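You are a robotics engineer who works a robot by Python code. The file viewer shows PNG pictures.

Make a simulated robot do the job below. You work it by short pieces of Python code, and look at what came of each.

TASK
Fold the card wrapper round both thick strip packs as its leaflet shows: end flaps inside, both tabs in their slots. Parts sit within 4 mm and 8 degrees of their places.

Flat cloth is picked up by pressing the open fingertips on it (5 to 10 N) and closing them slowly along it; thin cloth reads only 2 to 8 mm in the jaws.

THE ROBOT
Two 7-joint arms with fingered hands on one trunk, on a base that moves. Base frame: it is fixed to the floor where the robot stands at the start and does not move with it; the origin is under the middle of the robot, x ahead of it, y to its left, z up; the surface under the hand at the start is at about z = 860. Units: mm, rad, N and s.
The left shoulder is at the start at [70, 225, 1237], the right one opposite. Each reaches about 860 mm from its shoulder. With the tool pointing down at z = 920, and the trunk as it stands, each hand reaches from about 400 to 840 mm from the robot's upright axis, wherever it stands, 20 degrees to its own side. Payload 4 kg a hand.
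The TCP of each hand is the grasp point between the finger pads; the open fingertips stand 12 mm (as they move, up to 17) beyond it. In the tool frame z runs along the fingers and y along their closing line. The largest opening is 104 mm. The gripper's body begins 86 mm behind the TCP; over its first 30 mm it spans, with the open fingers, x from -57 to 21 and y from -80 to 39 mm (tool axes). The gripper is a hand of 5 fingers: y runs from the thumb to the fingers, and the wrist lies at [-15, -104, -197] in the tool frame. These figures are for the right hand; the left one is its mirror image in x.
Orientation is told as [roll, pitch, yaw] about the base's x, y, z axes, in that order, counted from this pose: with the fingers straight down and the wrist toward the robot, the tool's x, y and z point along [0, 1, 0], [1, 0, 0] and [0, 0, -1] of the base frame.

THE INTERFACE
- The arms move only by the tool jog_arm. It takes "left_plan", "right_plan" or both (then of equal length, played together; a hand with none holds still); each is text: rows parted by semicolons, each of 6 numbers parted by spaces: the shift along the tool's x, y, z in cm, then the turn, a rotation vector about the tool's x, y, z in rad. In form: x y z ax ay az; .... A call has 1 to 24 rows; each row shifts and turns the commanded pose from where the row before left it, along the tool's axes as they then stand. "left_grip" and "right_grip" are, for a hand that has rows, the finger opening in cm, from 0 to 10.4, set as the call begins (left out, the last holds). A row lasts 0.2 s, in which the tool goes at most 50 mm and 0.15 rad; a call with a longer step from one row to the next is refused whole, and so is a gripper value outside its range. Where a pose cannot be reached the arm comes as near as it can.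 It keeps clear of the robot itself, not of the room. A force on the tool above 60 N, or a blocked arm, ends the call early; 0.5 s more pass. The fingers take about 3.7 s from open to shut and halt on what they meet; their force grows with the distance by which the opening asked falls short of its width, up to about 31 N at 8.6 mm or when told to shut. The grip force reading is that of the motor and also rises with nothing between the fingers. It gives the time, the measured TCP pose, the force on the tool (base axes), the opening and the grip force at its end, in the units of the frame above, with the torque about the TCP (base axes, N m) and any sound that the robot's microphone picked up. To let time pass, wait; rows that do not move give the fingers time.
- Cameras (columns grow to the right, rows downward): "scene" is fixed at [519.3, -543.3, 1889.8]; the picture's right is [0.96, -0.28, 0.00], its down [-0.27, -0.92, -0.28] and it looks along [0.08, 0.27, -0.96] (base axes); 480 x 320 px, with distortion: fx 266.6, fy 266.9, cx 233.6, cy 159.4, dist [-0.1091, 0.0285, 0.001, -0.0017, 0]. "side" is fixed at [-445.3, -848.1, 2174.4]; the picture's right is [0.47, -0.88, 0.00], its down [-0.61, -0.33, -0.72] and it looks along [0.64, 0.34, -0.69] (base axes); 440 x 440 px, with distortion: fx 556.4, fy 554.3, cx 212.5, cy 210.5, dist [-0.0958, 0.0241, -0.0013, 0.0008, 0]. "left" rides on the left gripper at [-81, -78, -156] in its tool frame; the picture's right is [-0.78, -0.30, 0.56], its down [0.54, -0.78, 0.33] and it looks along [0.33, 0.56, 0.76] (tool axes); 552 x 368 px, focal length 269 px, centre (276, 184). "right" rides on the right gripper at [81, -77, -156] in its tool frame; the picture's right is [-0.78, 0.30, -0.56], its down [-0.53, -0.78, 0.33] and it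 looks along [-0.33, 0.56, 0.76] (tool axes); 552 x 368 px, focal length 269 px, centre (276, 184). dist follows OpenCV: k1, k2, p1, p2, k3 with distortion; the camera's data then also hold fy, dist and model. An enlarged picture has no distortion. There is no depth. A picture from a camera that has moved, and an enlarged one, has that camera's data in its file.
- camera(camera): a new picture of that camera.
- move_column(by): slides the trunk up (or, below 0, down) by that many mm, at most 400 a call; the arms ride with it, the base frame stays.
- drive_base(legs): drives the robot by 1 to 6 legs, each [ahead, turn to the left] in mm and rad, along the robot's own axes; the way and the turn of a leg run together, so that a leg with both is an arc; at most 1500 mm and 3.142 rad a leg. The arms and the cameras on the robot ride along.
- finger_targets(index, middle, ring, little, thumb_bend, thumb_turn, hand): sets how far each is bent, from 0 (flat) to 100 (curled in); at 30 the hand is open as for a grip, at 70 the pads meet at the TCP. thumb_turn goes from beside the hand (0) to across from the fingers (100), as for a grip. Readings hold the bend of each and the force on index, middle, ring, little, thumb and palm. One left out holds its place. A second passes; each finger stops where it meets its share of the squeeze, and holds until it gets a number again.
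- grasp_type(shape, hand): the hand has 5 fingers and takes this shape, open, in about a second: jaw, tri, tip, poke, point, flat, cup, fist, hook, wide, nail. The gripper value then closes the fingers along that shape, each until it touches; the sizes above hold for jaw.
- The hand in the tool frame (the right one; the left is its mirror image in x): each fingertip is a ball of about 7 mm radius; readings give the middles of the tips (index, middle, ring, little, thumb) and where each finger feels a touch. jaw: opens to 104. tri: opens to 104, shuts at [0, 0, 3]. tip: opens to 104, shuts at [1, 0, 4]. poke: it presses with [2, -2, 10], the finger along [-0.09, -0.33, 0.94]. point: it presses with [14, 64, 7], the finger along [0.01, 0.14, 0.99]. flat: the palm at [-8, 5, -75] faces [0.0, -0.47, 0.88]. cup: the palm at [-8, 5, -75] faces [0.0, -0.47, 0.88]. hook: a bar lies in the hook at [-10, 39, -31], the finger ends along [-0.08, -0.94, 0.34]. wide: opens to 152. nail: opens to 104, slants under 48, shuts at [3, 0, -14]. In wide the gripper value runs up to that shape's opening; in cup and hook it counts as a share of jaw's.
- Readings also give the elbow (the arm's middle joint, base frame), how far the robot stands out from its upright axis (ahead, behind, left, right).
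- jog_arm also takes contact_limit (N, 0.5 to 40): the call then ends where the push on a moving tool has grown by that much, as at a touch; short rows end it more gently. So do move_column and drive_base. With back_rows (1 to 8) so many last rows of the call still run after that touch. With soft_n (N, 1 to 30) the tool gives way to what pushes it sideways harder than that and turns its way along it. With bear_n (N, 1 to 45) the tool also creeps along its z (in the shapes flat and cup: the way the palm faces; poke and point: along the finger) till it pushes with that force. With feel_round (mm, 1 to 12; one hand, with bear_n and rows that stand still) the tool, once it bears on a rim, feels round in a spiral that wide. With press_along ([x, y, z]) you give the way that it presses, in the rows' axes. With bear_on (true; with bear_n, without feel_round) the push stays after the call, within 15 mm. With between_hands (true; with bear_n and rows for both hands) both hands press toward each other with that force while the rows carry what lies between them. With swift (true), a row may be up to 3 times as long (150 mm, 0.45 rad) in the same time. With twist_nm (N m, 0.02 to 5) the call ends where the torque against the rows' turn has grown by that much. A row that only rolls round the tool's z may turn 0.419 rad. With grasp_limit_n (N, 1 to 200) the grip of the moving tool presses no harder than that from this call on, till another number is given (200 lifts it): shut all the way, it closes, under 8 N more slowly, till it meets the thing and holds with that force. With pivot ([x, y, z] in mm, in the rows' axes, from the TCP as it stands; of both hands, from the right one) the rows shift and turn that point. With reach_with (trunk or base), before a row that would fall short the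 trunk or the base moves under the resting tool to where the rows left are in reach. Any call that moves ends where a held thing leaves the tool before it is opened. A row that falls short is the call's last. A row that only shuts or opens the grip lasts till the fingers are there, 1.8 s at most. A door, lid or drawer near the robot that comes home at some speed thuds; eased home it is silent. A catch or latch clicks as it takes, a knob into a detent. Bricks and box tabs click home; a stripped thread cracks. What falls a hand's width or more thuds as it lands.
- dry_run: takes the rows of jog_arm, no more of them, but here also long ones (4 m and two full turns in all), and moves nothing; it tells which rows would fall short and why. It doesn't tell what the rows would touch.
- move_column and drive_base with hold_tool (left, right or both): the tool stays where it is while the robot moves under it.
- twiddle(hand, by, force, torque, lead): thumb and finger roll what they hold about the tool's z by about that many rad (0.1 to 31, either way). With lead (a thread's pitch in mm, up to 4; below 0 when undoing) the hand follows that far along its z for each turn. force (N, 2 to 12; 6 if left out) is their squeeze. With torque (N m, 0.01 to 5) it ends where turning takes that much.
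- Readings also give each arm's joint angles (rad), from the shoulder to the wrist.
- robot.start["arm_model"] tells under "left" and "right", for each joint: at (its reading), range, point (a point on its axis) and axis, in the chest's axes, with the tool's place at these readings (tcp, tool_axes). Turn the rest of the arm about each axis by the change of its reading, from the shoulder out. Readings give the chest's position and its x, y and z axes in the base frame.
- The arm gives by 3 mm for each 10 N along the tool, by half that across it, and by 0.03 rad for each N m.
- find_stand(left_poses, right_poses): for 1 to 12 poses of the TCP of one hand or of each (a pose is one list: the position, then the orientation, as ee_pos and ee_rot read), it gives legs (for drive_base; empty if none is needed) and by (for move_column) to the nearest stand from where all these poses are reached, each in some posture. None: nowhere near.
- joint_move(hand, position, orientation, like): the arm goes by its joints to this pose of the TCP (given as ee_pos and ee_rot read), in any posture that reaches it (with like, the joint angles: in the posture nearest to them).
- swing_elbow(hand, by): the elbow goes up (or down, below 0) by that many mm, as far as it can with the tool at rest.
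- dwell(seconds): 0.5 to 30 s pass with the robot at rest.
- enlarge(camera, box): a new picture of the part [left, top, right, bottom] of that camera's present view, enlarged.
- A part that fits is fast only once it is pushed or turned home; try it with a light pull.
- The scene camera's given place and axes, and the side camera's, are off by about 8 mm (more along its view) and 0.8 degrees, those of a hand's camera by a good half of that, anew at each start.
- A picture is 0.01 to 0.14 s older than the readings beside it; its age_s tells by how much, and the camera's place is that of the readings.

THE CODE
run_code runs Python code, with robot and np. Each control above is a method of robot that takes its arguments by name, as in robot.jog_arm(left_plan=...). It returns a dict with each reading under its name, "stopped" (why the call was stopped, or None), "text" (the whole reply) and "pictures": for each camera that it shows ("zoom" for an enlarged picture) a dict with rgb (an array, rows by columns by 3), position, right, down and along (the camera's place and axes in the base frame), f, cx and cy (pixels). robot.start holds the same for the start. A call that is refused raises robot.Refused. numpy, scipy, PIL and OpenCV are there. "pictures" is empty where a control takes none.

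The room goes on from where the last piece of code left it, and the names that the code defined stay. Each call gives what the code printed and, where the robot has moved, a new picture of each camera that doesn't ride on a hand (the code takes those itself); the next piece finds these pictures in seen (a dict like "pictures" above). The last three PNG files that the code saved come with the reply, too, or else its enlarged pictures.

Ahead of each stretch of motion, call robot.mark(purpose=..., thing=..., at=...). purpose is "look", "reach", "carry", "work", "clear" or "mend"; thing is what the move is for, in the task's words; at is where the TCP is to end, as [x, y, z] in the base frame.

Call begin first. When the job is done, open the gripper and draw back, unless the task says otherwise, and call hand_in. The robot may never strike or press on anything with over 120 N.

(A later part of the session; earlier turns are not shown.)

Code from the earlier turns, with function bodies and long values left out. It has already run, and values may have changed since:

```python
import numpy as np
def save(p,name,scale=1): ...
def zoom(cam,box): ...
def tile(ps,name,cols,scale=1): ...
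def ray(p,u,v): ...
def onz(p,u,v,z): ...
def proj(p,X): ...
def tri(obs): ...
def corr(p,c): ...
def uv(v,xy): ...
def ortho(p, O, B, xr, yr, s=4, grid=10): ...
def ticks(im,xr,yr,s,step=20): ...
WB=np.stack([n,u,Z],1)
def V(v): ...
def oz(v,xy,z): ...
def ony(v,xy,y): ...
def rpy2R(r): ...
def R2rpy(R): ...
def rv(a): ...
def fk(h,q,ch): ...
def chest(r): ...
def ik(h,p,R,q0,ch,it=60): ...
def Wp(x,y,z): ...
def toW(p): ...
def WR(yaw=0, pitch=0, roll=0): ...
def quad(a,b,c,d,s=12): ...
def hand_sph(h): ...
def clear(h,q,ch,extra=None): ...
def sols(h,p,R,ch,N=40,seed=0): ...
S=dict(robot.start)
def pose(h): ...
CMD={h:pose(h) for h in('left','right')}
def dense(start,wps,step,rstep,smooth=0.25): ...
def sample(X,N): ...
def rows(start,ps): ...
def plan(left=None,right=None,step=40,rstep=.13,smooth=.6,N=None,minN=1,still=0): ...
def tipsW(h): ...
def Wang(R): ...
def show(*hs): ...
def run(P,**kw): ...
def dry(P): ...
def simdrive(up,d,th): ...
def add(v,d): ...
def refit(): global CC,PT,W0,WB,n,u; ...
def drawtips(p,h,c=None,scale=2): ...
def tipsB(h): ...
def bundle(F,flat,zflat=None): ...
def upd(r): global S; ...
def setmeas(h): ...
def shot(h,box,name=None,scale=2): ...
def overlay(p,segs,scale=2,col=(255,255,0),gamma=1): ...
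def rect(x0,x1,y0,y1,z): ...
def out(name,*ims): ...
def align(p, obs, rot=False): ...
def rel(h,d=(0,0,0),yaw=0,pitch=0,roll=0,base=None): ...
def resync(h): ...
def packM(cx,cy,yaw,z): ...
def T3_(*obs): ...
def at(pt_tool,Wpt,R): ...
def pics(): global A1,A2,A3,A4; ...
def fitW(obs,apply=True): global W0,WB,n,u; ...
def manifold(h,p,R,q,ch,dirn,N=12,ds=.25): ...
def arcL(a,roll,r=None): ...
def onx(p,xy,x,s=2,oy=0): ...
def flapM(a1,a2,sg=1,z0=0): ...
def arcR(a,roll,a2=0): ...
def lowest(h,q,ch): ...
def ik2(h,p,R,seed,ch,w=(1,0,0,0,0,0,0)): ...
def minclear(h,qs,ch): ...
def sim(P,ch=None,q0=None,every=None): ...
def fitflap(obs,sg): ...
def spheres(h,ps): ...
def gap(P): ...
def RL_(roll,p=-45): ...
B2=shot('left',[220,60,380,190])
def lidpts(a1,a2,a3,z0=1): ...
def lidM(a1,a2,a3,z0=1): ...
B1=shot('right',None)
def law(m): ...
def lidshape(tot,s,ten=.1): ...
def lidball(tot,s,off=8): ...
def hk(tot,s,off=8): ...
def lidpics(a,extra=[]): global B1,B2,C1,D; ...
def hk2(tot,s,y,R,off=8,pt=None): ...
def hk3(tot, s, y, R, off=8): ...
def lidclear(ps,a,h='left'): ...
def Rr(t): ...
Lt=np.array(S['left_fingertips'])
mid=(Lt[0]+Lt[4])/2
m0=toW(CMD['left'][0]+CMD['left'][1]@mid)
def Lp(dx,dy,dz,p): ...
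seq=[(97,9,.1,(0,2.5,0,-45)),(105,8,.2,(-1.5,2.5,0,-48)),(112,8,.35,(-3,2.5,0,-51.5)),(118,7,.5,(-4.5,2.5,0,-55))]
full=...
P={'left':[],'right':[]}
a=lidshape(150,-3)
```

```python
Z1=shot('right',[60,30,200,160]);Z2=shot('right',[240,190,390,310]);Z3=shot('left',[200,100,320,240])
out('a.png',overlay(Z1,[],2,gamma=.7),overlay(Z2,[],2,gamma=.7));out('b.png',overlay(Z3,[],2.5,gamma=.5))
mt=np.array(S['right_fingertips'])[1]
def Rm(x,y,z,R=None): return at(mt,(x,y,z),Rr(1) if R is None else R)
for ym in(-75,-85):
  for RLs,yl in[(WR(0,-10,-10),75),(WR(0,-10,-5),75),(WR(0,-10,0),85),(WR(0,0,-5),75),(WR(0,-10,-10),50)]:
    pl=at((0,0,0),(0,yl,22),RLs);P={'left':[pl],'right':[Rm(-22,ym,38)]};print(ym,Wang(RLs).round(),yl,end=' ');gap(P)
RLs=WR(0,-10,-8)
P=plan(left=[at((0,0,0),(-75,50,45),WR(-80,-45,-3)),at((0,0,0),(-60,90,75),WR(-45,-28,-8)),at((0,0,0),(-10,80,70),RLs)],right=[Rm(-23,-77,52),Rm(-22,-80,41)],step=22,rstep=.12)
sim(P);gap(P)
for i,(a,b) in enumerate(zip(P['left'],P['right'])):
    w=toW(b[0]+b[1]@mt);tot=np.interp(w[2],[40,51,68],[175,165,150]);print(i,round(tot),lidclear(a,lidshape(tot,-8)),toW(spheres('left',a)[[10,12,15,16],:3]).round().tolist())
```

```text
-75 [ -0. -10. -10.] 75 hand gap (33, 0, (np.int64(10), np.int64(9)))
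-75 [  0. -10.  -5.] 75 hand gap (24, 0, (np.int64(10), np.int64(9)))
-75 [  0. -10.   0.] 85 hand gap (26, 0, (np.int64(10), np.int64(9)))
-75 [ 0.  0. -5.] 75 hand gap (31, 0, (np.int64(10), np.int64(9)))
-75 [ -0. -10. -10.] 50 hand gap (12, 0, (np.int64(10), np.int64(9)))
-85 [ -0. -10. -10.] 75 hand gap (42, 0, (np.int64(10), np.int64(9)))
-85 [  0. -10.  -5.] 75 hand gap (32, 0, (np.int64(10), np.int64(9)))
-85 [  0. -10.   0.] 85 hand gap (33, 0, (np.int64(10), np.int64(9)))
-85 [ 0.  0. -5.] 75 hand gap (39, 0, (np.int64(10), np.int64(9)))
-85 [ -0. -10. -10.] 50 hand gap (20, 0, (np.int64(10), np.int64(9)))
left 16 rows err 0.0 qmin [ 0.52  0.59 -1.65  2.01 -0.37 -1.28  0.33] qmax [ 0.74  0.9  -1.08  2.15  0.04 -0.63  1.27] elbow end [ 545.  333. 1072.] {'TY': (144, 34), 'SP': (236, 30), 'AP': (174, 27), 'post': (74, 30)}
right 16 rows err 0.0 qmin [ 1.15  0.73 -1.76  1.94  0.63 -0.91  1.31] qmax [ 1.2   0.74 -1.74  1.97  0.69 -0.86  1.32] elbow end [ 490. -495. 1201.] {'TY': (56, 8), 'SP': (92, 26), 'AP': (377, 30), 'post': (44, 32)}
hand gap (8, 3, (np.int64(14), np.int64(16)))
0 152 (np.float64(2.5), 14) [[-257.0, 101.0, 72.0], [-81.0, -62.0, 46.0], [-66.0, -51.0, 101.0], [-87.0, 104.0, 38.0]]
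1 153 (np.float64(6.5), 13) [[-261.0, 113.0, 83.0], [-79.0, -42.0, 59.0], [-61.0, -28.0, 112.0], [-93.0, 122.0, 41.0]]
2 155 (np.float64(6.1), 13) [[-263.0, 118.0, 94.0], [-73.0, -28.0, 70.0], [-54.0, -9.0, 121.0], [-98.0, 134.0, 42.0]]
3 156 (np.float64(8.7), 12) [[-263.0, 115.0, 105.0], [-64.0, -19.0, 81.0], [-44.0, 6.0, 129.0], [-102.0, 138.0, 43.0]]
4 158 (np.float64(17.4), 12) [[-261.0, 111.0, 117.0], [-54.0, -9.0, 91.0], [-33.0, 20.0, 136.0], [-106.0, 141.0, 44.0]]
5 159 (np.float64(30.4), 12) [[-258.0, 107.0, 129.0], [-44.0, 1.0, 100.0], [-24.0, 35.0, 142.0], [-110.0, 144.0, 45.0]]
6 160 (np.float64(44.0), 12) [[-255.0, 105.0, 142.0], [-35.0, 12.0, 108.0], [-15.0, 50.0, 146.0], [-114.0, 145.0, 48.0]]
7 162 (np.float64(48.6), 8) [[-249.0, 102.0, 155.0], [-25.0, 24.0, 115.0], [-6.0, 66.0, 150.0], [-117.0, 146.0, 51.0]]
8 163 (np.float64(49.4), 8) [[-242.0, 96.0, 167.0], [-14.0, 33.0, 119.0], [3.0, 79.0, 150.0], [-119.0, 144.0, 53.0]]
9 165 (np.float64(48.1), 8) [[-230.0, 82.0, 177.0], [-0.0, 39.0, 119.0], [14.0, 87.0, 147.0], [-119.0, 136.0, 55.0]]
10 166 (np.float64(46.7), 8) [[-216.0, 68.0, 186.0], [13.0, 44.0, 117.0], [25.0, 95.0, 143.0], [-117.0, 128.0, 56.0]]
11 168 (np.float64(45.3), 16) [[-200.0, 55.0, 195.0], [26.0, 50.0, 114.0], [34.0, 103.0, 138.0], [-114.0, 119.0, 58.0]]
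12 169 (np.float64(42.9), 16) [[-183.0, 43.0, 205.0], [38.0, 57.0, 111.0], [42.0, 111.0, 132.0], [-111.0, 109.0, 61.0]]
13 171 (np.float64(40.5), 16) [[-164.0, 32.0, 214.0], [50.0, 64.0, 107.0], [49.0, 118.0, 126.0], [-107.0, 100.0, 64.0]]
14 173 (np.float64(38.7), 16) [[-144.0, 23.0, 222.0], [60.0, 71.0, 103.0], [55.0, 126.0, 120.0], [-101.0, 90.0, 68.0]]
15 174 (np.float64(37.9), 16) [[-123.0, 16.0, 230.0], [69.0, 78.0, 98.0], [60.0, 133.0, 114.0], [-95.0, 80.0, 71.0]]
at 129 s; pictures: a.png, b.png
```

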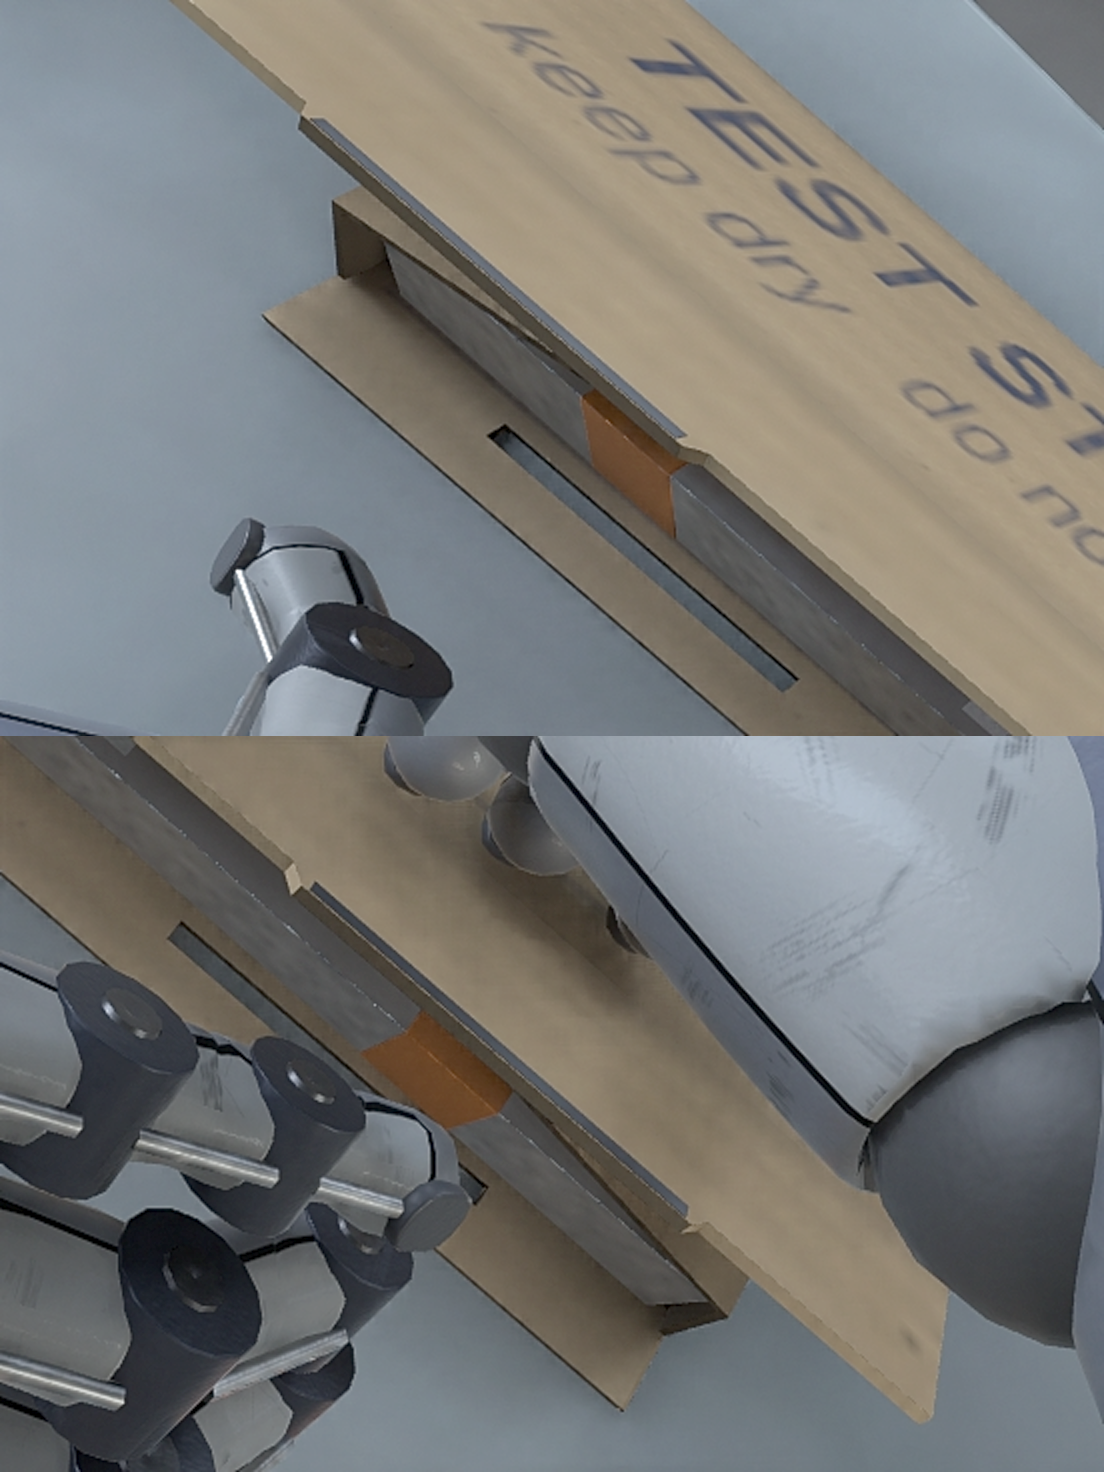

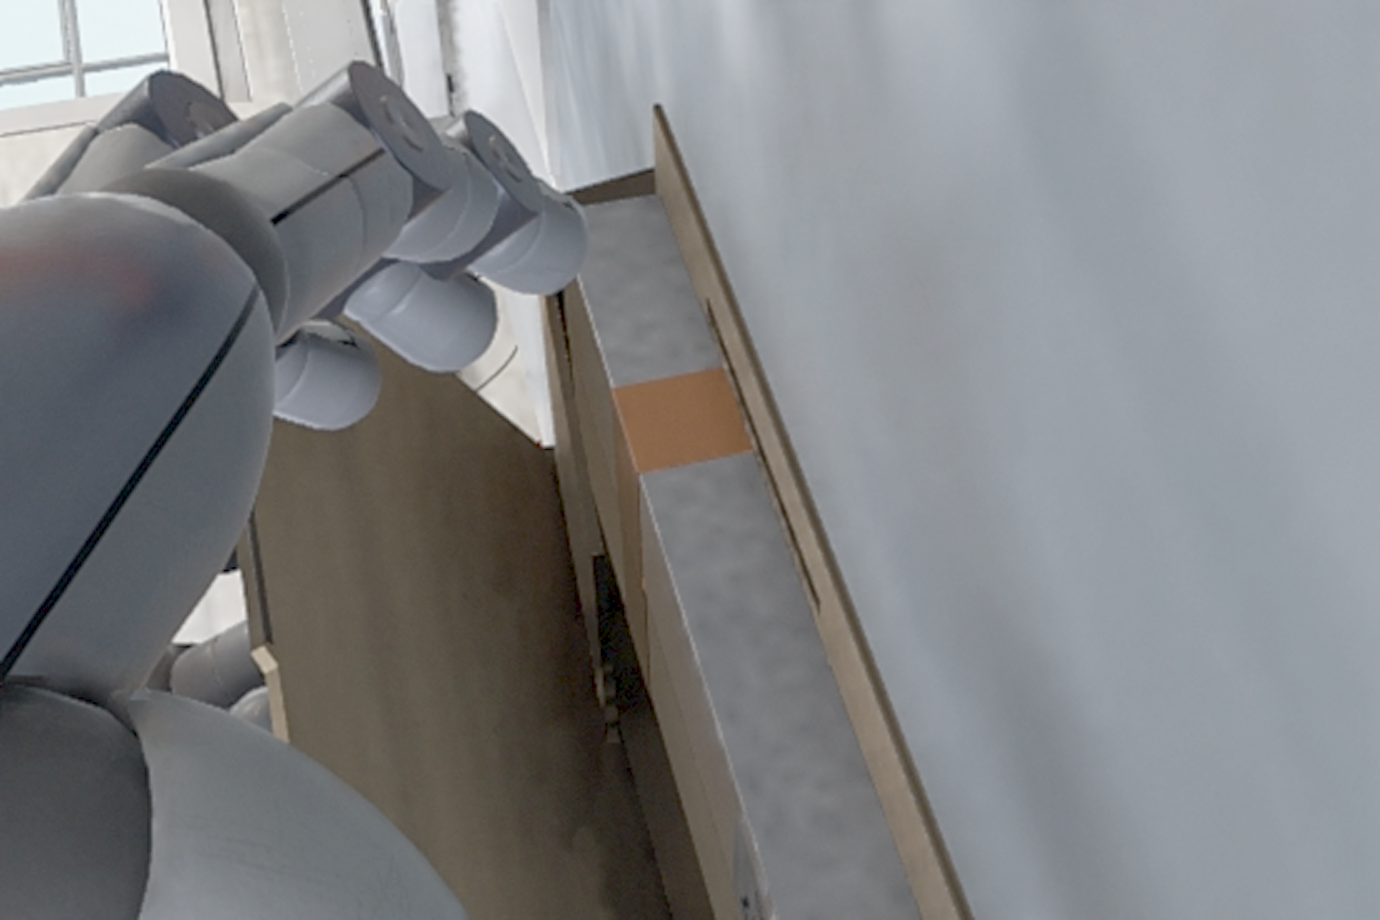

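```python
RS=lambda p,r=-8: WR(0,p,r)
Tj=np.array([[-6,59,3],[11,59,4],[28,60,0],[43,57,-19],[0,-60,2.]])
def chk(P,t0=0):
    T0=np.array(S['left_fingertips']);keep=S['left_fingertips']
    for i,(a,b) in enumerate(zip(P['left'],P['right'])):
        u=min(1,(i+1)*.2/1.4);S['left_fingertips']=(T0*(1-u)+Tj*u).tolist()
        w=toW(b[0]+b[1]@mt);tot=np.interp(w[2],[40,51,68],[175,165,150]);print(i,round(tot),lidclear(a,lidshape(tot,-8)),toW(spheres('left',a)[[10,12,15,16],:3]).round().tolist(),end=' ');gap({'left':[a],'right':[b]})
    S['left_fingertips']=keep
PL=plan(left=[at((0,0,0),(-88,55,40),WR(-86,-48,-2)),at((0,0,0),(-70,100,70),WR(-48,-22,-8)),at((0,0,0),(-2,80,60),RS(8))],step=24,rstep=.125)
N=len(PL['left'])
PR=plan(right=[Rm(-23,-78,53),Rm(-22,-83,41)],N=8)
P={'left':PL['left'],'right':[CMD['right']]+PR['right']+[PR['right'][-1]]*(N-9)}
sim(P);chk(P);dry(P)
```

```text
left 18 rows err 0.0 qmin [ 0.65  0.6  -1.68  1.83 -0.38 -1.29  0.29] qmax [ 0.82  0.95 -1.21  2.15  0.55 -0.63  1.2 ] elbow end [ 602.  325. 1122.] {'TY': (158, 34), 'SP': (237, 30), 'AP': (158, 18), 'post': (72, 30)}
right 18 rows err 0.0 qmin [ 1.15  0.73 -1.76  1.94  0.64 -0.91  1.31] qmax [ 1.2   0.74 -1.74  1.97  0.69 -0.86  1.32] elbow end [ 488. -497. 1202.] {'TY': (57, 9), 'SP': (89, 26), 'AP': (376, 30), 'post': (44, 32)}
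0 151 (np.float64(12.0), 14) [[-261.0, 106.0, 68.0], [-87.0, -57.0, 39.0], [-73.0, -50.0, 94.0], [-87.0, 102.0, 37.0]] hand gap (28, 0, (np.int64(14), np.int64(12)))
1 153 (np.float64(10.3), 14) [[-268.0, 123.0, 76.0], [-91.0, -34.0, 44.0], [-75.0, -25.0, 98.0], [-94.0, 119.0, 39.0]] hand gap (34, 0, (np.int64(14), np.int64(12)))
2 156 (np.float64(8.1), 14) [[-273.0, 131.0, 86.0], [-89.0, -16.0, 50.0], [-71.0, -5.0, 102.0], [-98.0, 129.0, 39.0]] hand gap (37, 0, (np.int64(15), np.int64(16)))
3 159 (np.float64(3.9), 13) [[-273.0, 130.0, 98.0], [-81.0, -5.0, 57.0], [-61.0, 11.0, 106.0], [-99.0, 132.0, 38.0]] hand gap (31, 0, (np.int64(14), np.int64(16)))
4 162 (np.float64(5.5), 12) [[-271.0, 126.0, 111.0], [-72.0, 6.0, 63.0], [-50.0, 26.0, 109.0], [-100.0, 133.0, 38.0]] hand gap (31, 0, (np.int64(14), np.int64(16)))
5 165 (np.float64(6.1), 12) [[-268.0, 124.0, 124.0], [-63.0, 17.0, 67.0], [-40.0, 41.0, 110.0], [-100.0, 134.0, 38.0]] hand gap (40, 0, (np.int64(14), np.int64(16)))
6 168 (np.float64(15.2), 12) [[-263.0, 122.0, 138.0], [-56.0, 29.0, 71.0], [-32.0, 56.0, 110.0], [-100.0, 134.0, 39.0]] hand gap (49, 0, (np.int64(12), np.int64(16)))
7 171 (np.float64(27.6), 12) [[-257.0, 120.0, 152.0], [-49.0, 37.0, 77.0], [-24.0, 69.0, 113.0], [-103.0, 137.0, 41.0]] hand gap (53, 0, (np.int64(12), np.int64(16)))
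8 174 (np.float64(33.4), 16) [[-250.0, 120.0, 167.0], [-41.0, 46.0, 83.0], [-17.0, 82.0, 114.0], [-105.0, 140.0, 44.0]] hand gap (60, 0, (np.int64(12), np.int64(16)))
9 174 (np.float64(34.3), 16) [[-240.0, 114.0, 180.0], [-32.0, 53.0, 85.0], [-8.0, 92.0, 113.0], [-105.0, 139.0, 47.0]] hand gap (64, 0, (np.int64(12), np.int64(16)))
10 174 (np.float64(32.4), 16) [[-225.0, 100.0, 192.0], [-20.0, 55.0, 83.0], [2.0, 97.0, 108.0], [-103.0, 134.0, 49.0]] hand gap (66, 0, (np.int64(12), np.int64(16)))
11 174 (np.float64(29.5), 16) [[-207.0, 84.0, 202.0], [-7.0, 57.0, 79.0], [13.0, 101.0, 103.0], [-99.0, 127.0, 50.0]] hand gap (69, 0, (np.int64(12), np.int64(16)))
12 174 (np.float64(26.3), 16) [[-187.0, 70.0, 212.0], [5.0, 59.0, 75.0], [23.0, 105.0, 96.0], [-95.0, 120.0, 52.0]] hand gap (74, 0, (np.int64(12), np.int64(16)))
13 174 (np.float64(23.1), 16) [[-165.0, 57.0, 221.0], [17.0, 62.0, 70.0], [32.0, 109.0, 90.0], [-90.0, 112.0, 55.0]] hand gap (73, 0, (np.int64(10), np.int64(10)))
14 174 (np.float64(20.2), 16) [[-141.0, 45.0, 230.0], [28.0, 64.0, 65.0], [39.0, 113.0, 84.0], [-84.0, 105.0, 57.0]] hand gap (57, 0, (np.int64(10), np.int64(10)))
15 174 (np.float64(18.3), 16) [[-116.0, 35.0, 237.0], [38.0, 67.0, 60.0], [46.0, 117.0, 77.0], [-77.0, 97.0, 60.0]] hand gap (49, 0, (np.int64(10), np.int64(10)))
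16 174 (np.float64(18.1), 16) [[-90.0, 26.0, 243.0], [47.0, 70.0, 55.0], [52.0, 121.0, 71.0], [-70.0, 89.0, 63.0]] hand gap (51, 0, (np.int64(10), np.int64(10)))
17 174 (np.float64(20.2), 13) [[-63.0, 19.0, 247.0], [56.0, 73.0, 50.0], [57.0, 124.0, 65.0], [-62.0, 81.0, 66.0]] hand gap (63, 0, (np.int64(10), np.int64(10)))
['every row is in reach']
at 129 s; pictures: scene, side
```

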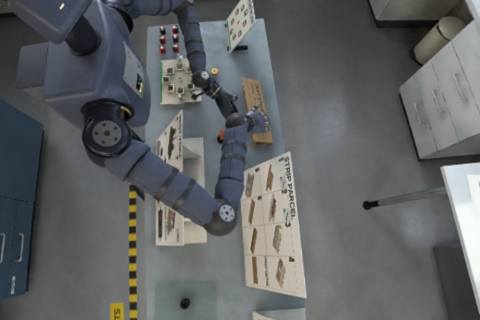

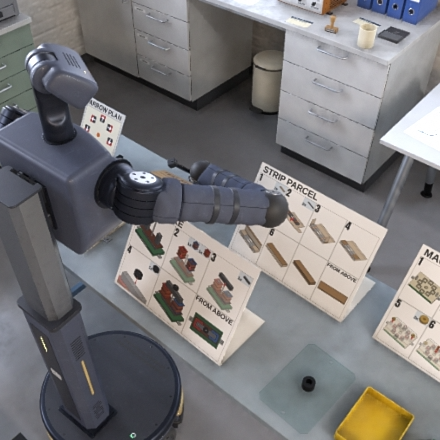

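```python
PL=plan(left=[at((0,0,0),(-92,50,55),WR(-85,-47,-2)),at((0,0,0),(-70,95,76),WR(-48,-22,-8)),at((0,0,0),(-2,80,58),RS(8))],step=24,rstep=.125)
N=len(PL['left'])
P={'left':PL['left'],'right':[CMD['right']]+PR['right']+[PR['right'][-1]]*(N-9)}
import io,contextlib
buf=io.StringIO()
with contextlib.redirect_stdout(buf): chk(P)
print([l.split(') [[')[0][-22:] for l in buf.getvalue().splitlines()][:8])
robot.mark(purpose='reach',thing='wrapper front wall with the tabs',at=[float(x) for x in P['left'][-1][0]])
r=run(P,left_grip=8.6);show()
lidpics((88,87,0))
out('c.png',overlay(B1,[],gamma=.8),overlay(B2,[],gamma=.8));print(S['left_fingertips'])
```

```text
[' (np.float64(11.1), 14', ' (np.float64(14.9), 14', ' (np.float64(18.2), 13', ' (np.float64(14.7), 13', ' (np.float64(14.5), 12', ' (np.float64(17.1), 12', ' (np.float64(24.4), 12', ' (np.float64(33.2), 16']
extra {'right_touch': [None, [-13.1, 33.2, -3.1], None, None, None]}
t 133.1 stopped: None | chest [259.7, -21.8, 1309.0] []
left W [-3.3 78.7 58.1] ypr [ 0.1  8.1 -8. ] cmd-meas [ 1.3  1.3 -0.1] F_W [0.2 0.7 0.6] T_W [-0.02  0.03  0.01] open 86.0 gf 0.0 ff [0.0, 0.1, 0.0, 0.0, 0.1, 0.0]
   elbow [605.0, 326.3, 1123.7] q [0.824, 0.602, -1.22, 1.833, 0.555, -1.281, 1.21] {'TY': (220, 34), 'SP': (262, 34), 'AP': (159, 18), 'post': (188, 33)}
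   tipsW [[45.4, 71.2, 47.9], [45.2, 88.1, 45.1], [48.0, 103.9, 46.7], [46.2, 122.5, 59.0], [-53.9, 78.9, 62.5]]
right W [-62.1 -81.3  37. ] ypr [14.7  9.8 10. ] cmd-meas [1.2 0.6 1.2] F_W [ 0.2 -0.5  1.9] T_W [-0.02 -0.03  0.  ] open 39.8 gf 0.1 ff [0.0, 1.3, 0.0, 0.0, 0.1, 0.0]
   elbow [487.6, -500.3, 1197.7] q [1.138, 0.747, -1.751, 1.95, 0.62, -0.869, 1.323] {'TY': (53, 9), 'SP': (89, 26), 'AP': (388, 34), 'post': (43, 32)}
   tipsW [[-30.2, -66.2, 51.0], [-22.7, -81.7, 40.4], [-22.4, -100.9, 42.0], [-24.1, -125.1, 53.7], [-22.6, -27.4, 80.8]]
[[-6.0, 49.7, 4.2], [11.1, 49.6, 4.6], [26.5, 51.9, 0.5], [43.2, 48.0, -13.9], [-0.3, -50.8, 2.8]]
at 133 s; pictures: scene, side, a.png, b.png, c.png
```

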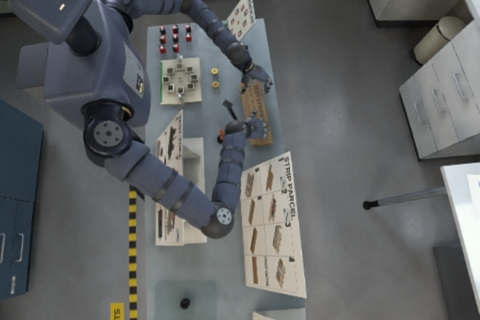

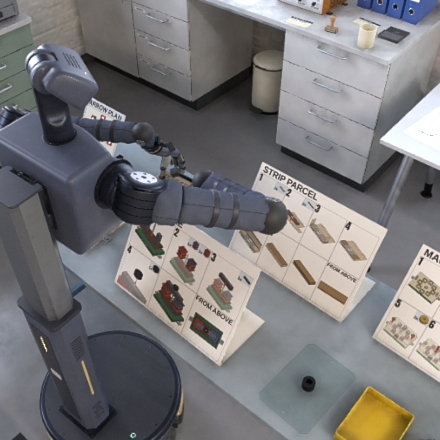

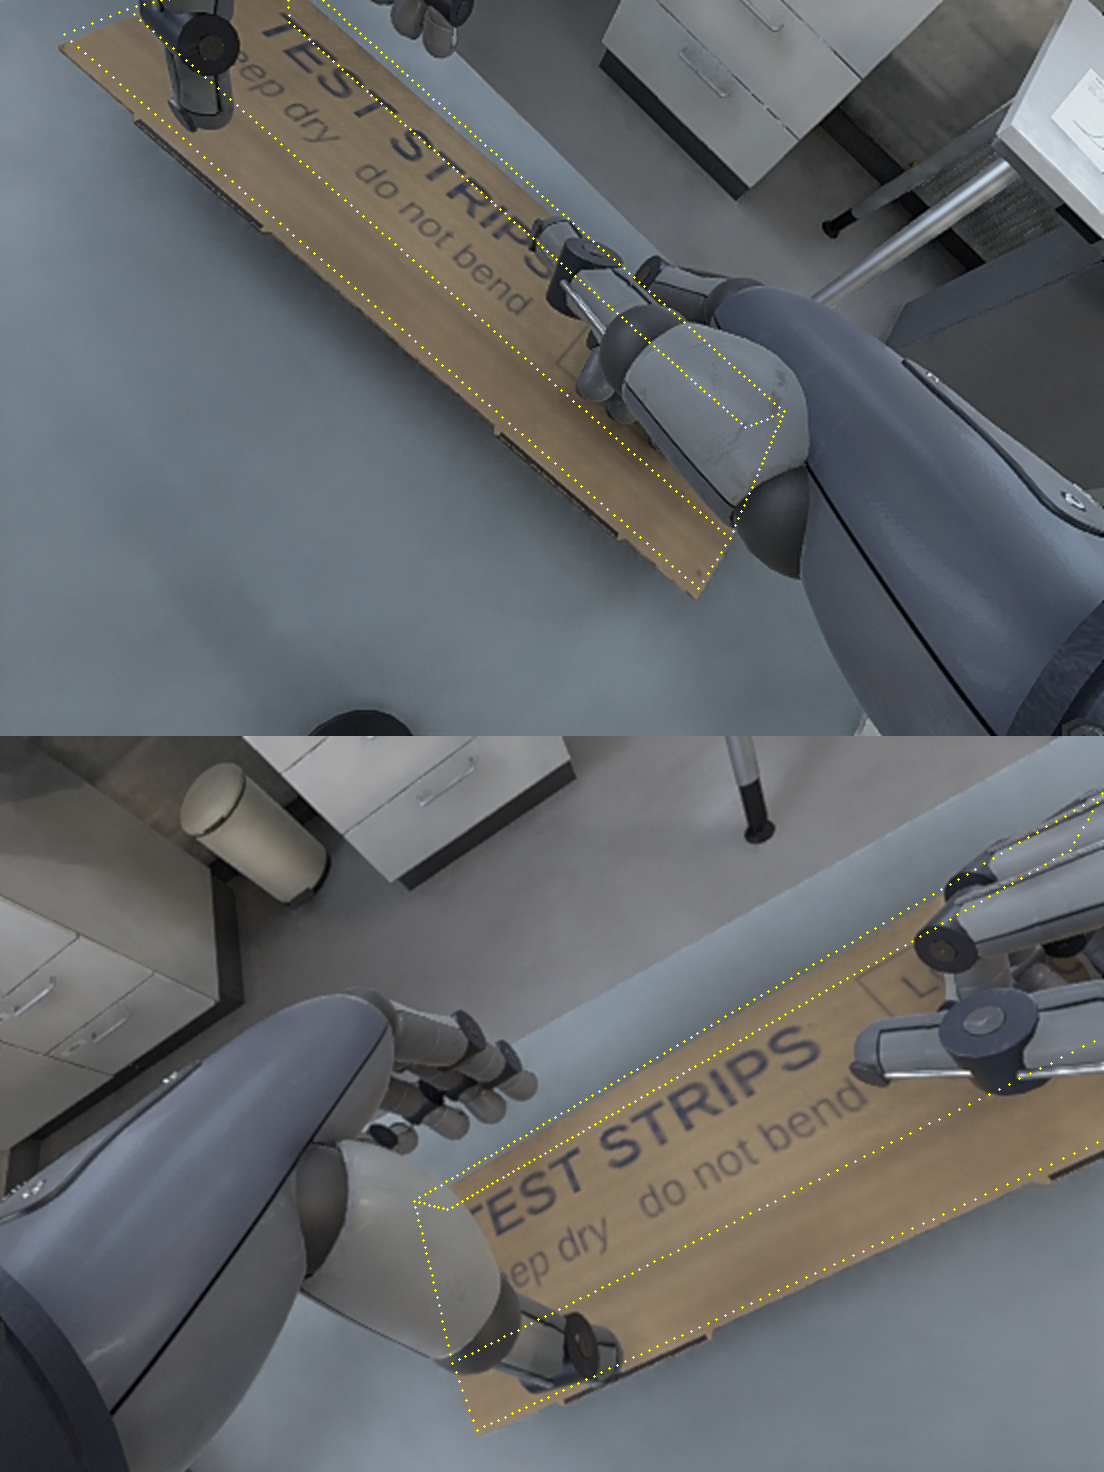

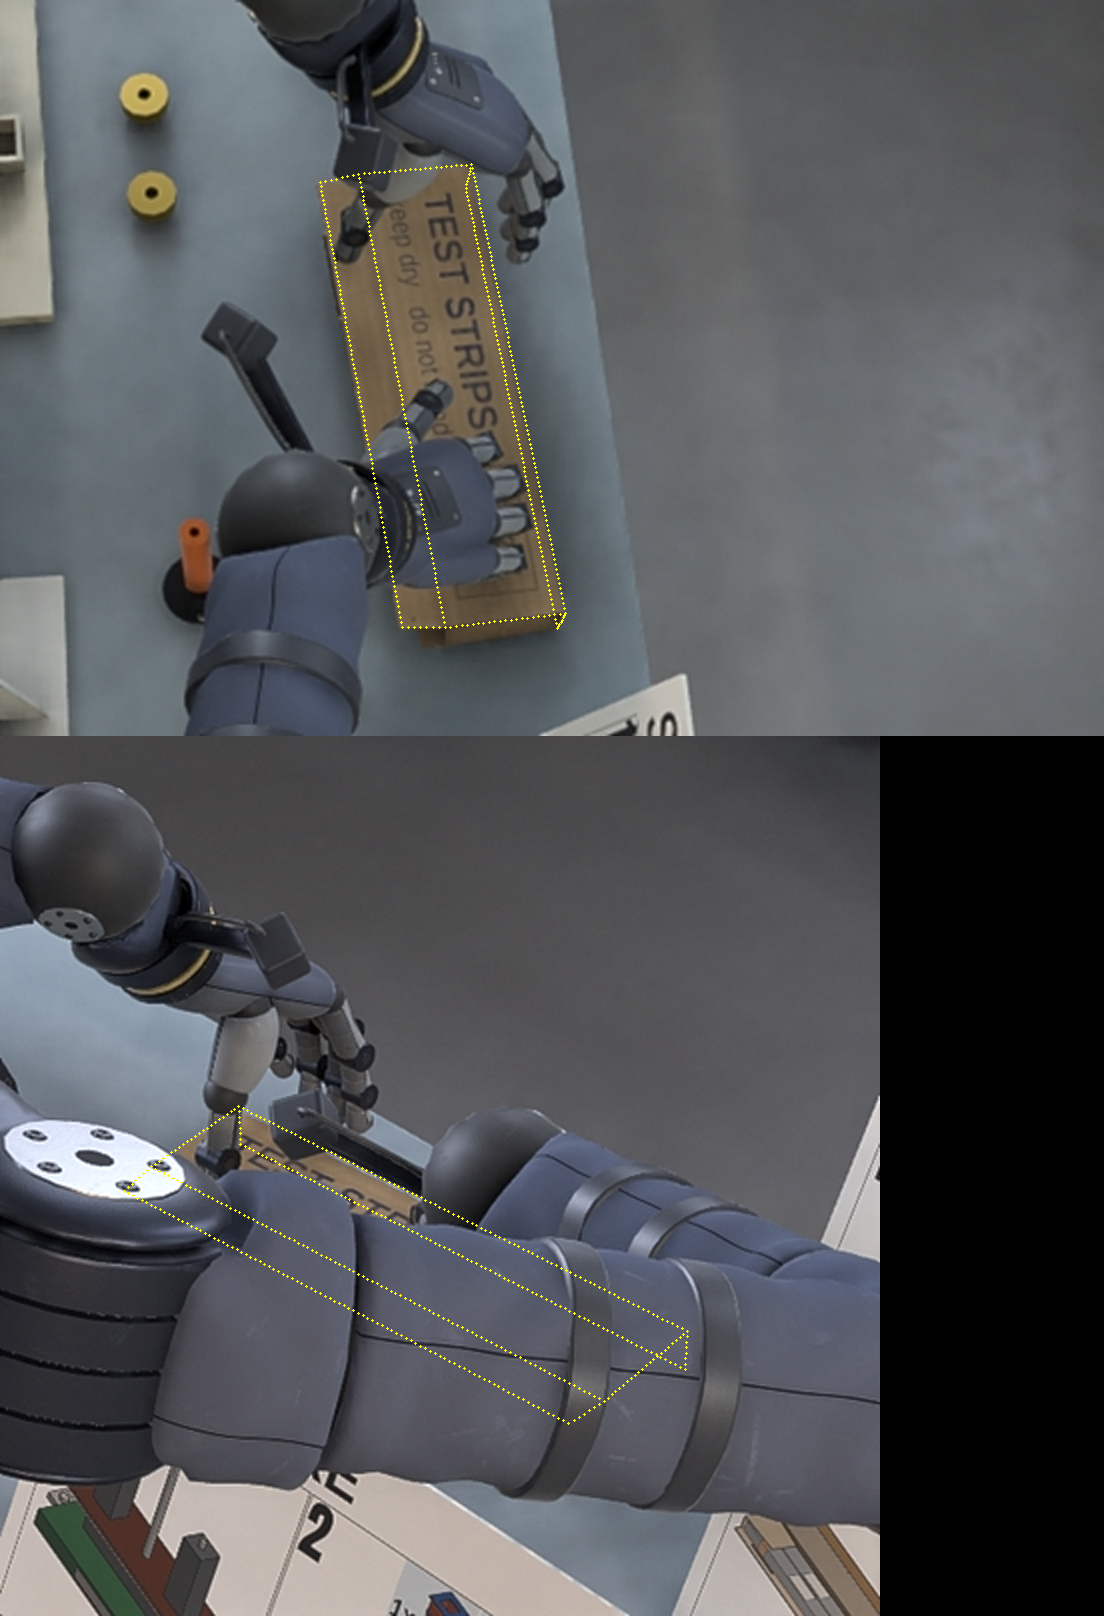

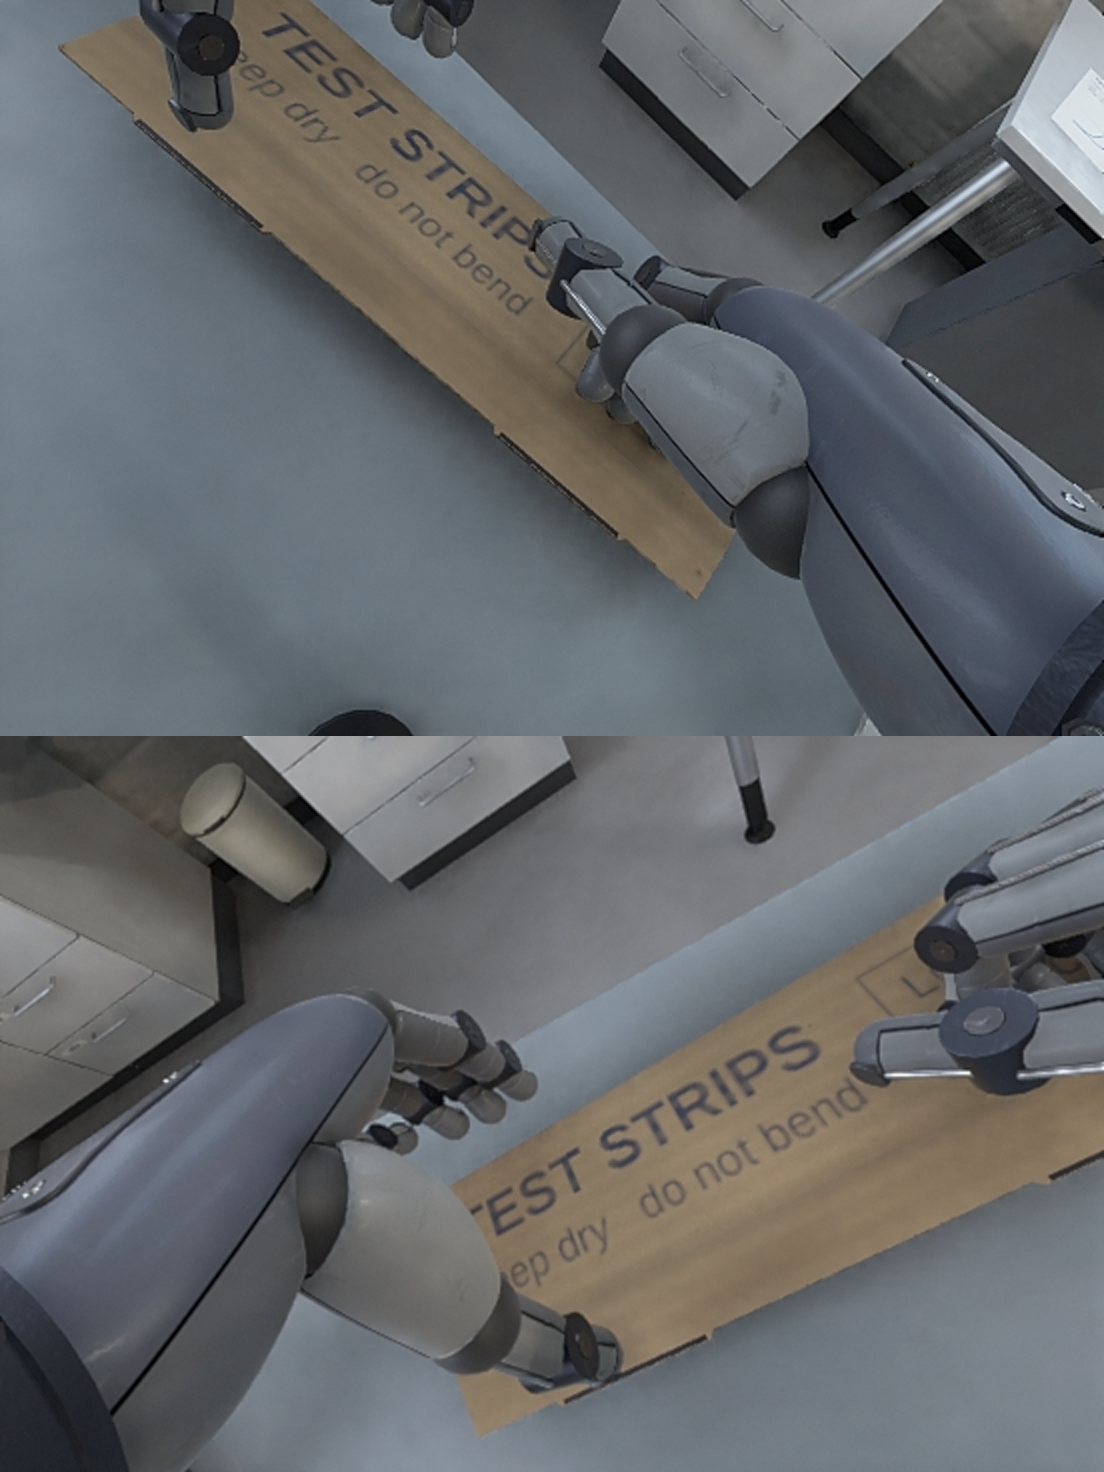

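```python
fm=np.array([11.1,48.1,4.7]);tb=np.array([-.3,-49.3,2.9])
w=[at(fm,(48,89,26),RS(7)),at(fm,(48,89,23),RS(-4.7))]
for p in w: print(toW(p[0]+p[1]@tb).round(1))
P=plan(left=w,step=6,rstep=.045,still=2);sim(P);gap(P)
robot.mark(purpose='work',thing='wrapper front wall with the tabs',at=[float(x) for x in P['left'][-1][0]])
r=run(P,left_grip=8.3,contact_limit=16);show()
lidpics((84,96,48))
Z1=shot('right',[20,0,170,140]);Z2=shot('right',[230,190,390,310])
out('c.png',overlay(Z1,[],2,gamma=.7),overlay(Z2,[],2,gamma=.7));print(S['left_fingertips'])
```

```text
[-48.5  79.6  41.1]
[-49.2  76.8  18.5]
left 10 rows err 0.0 qmin [ 0.69  0.6  -1.27  1.8   0.17 -1.26  1.21] qmax [ 0.82  0.61 -1.22  1.86  0.54 -1.17  1.38] elbow end [ 575.  330. 1096.] {'TY': (199, 34), 'SP': (258, 34), 'AP': (155, 18), 'post': (136, 34)}
hand gap (41, 7, (np.int64(10), np.int64(9)))
extra {'left_mean force': [-0.8, 2.05, 11.59], 'left_touch': [None, None, None, None, [1.5, -48.7, 7.5]], 'right_mean force': [0.24, 0.37, -0.4]}
t 135.8 stopped: None | chest [258.4, -20.4, 1309.6] []
left W [-1.8 78.9 31.3] ypr [-0.4 -4.  -7.9] cmd-meas [ 1.5 -0.8 -6. ] F_W [-0.9  3.  10.3] T_W [ 0.09  0.54 -0.16] open 81.8 gf 0.1 ff [0.0, 0.0, 0.0, 0.1, 10.5, 0.0]
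   elbow [575.3, 327.6, 1099.1] q [0.696, 0.607, -1.257, 1.864, 0.194, -1.187, 1.351] {'TY': (196, 34), 'SP': (259, 34), 'AP': (171, 18), 'post': (141, 34)}
   tipsW [[46.7, 72.8, 31.2], [47.6, 89.4, 29.4], [46.6, 105.0, 31.6], [44.9, 122.6, 42.7], [-51.3, 79.8, 25.2]]
right W [-63.5 -81.8  37.4] ypr [14.7  9.8 10. ] cmd-meas [2.6 1.1 0.8] F_W [ 0.7  0.  -1.2] T_W [-0.    0.01  0.05] open 39.8 gf 0.0 ff [0.0, 0.1, 0.0, 0.1, 0.0, 0.0]
   elbow [487.6, -500.3, 1197.7] q [1.138, 0.747, -1.752, 1.948, 0.623, -0.867, 1.321] {'TY': (54, 9), 'SP': (90, 26), 'AP': (387, 34), 'post': (42, 32)}
   tipsW [[-31.6, -66.7, 51.4], [-24.2, -82.2, 40.8], [-23.8, -101.4, 42.4], [-25.6, -125.7, 54.1], [-24.0, -27.9, 81.2]]
[[-5.7, 48.3, 4.3], [11.0, 49.2, 3.9], [26.1, 48.4, -0.5], [42.0, 47.5, -14.0], [1.4, -49.8, 2.5]]
at 136 s; pictures: scene, side, a.png, b.png, c.png
```

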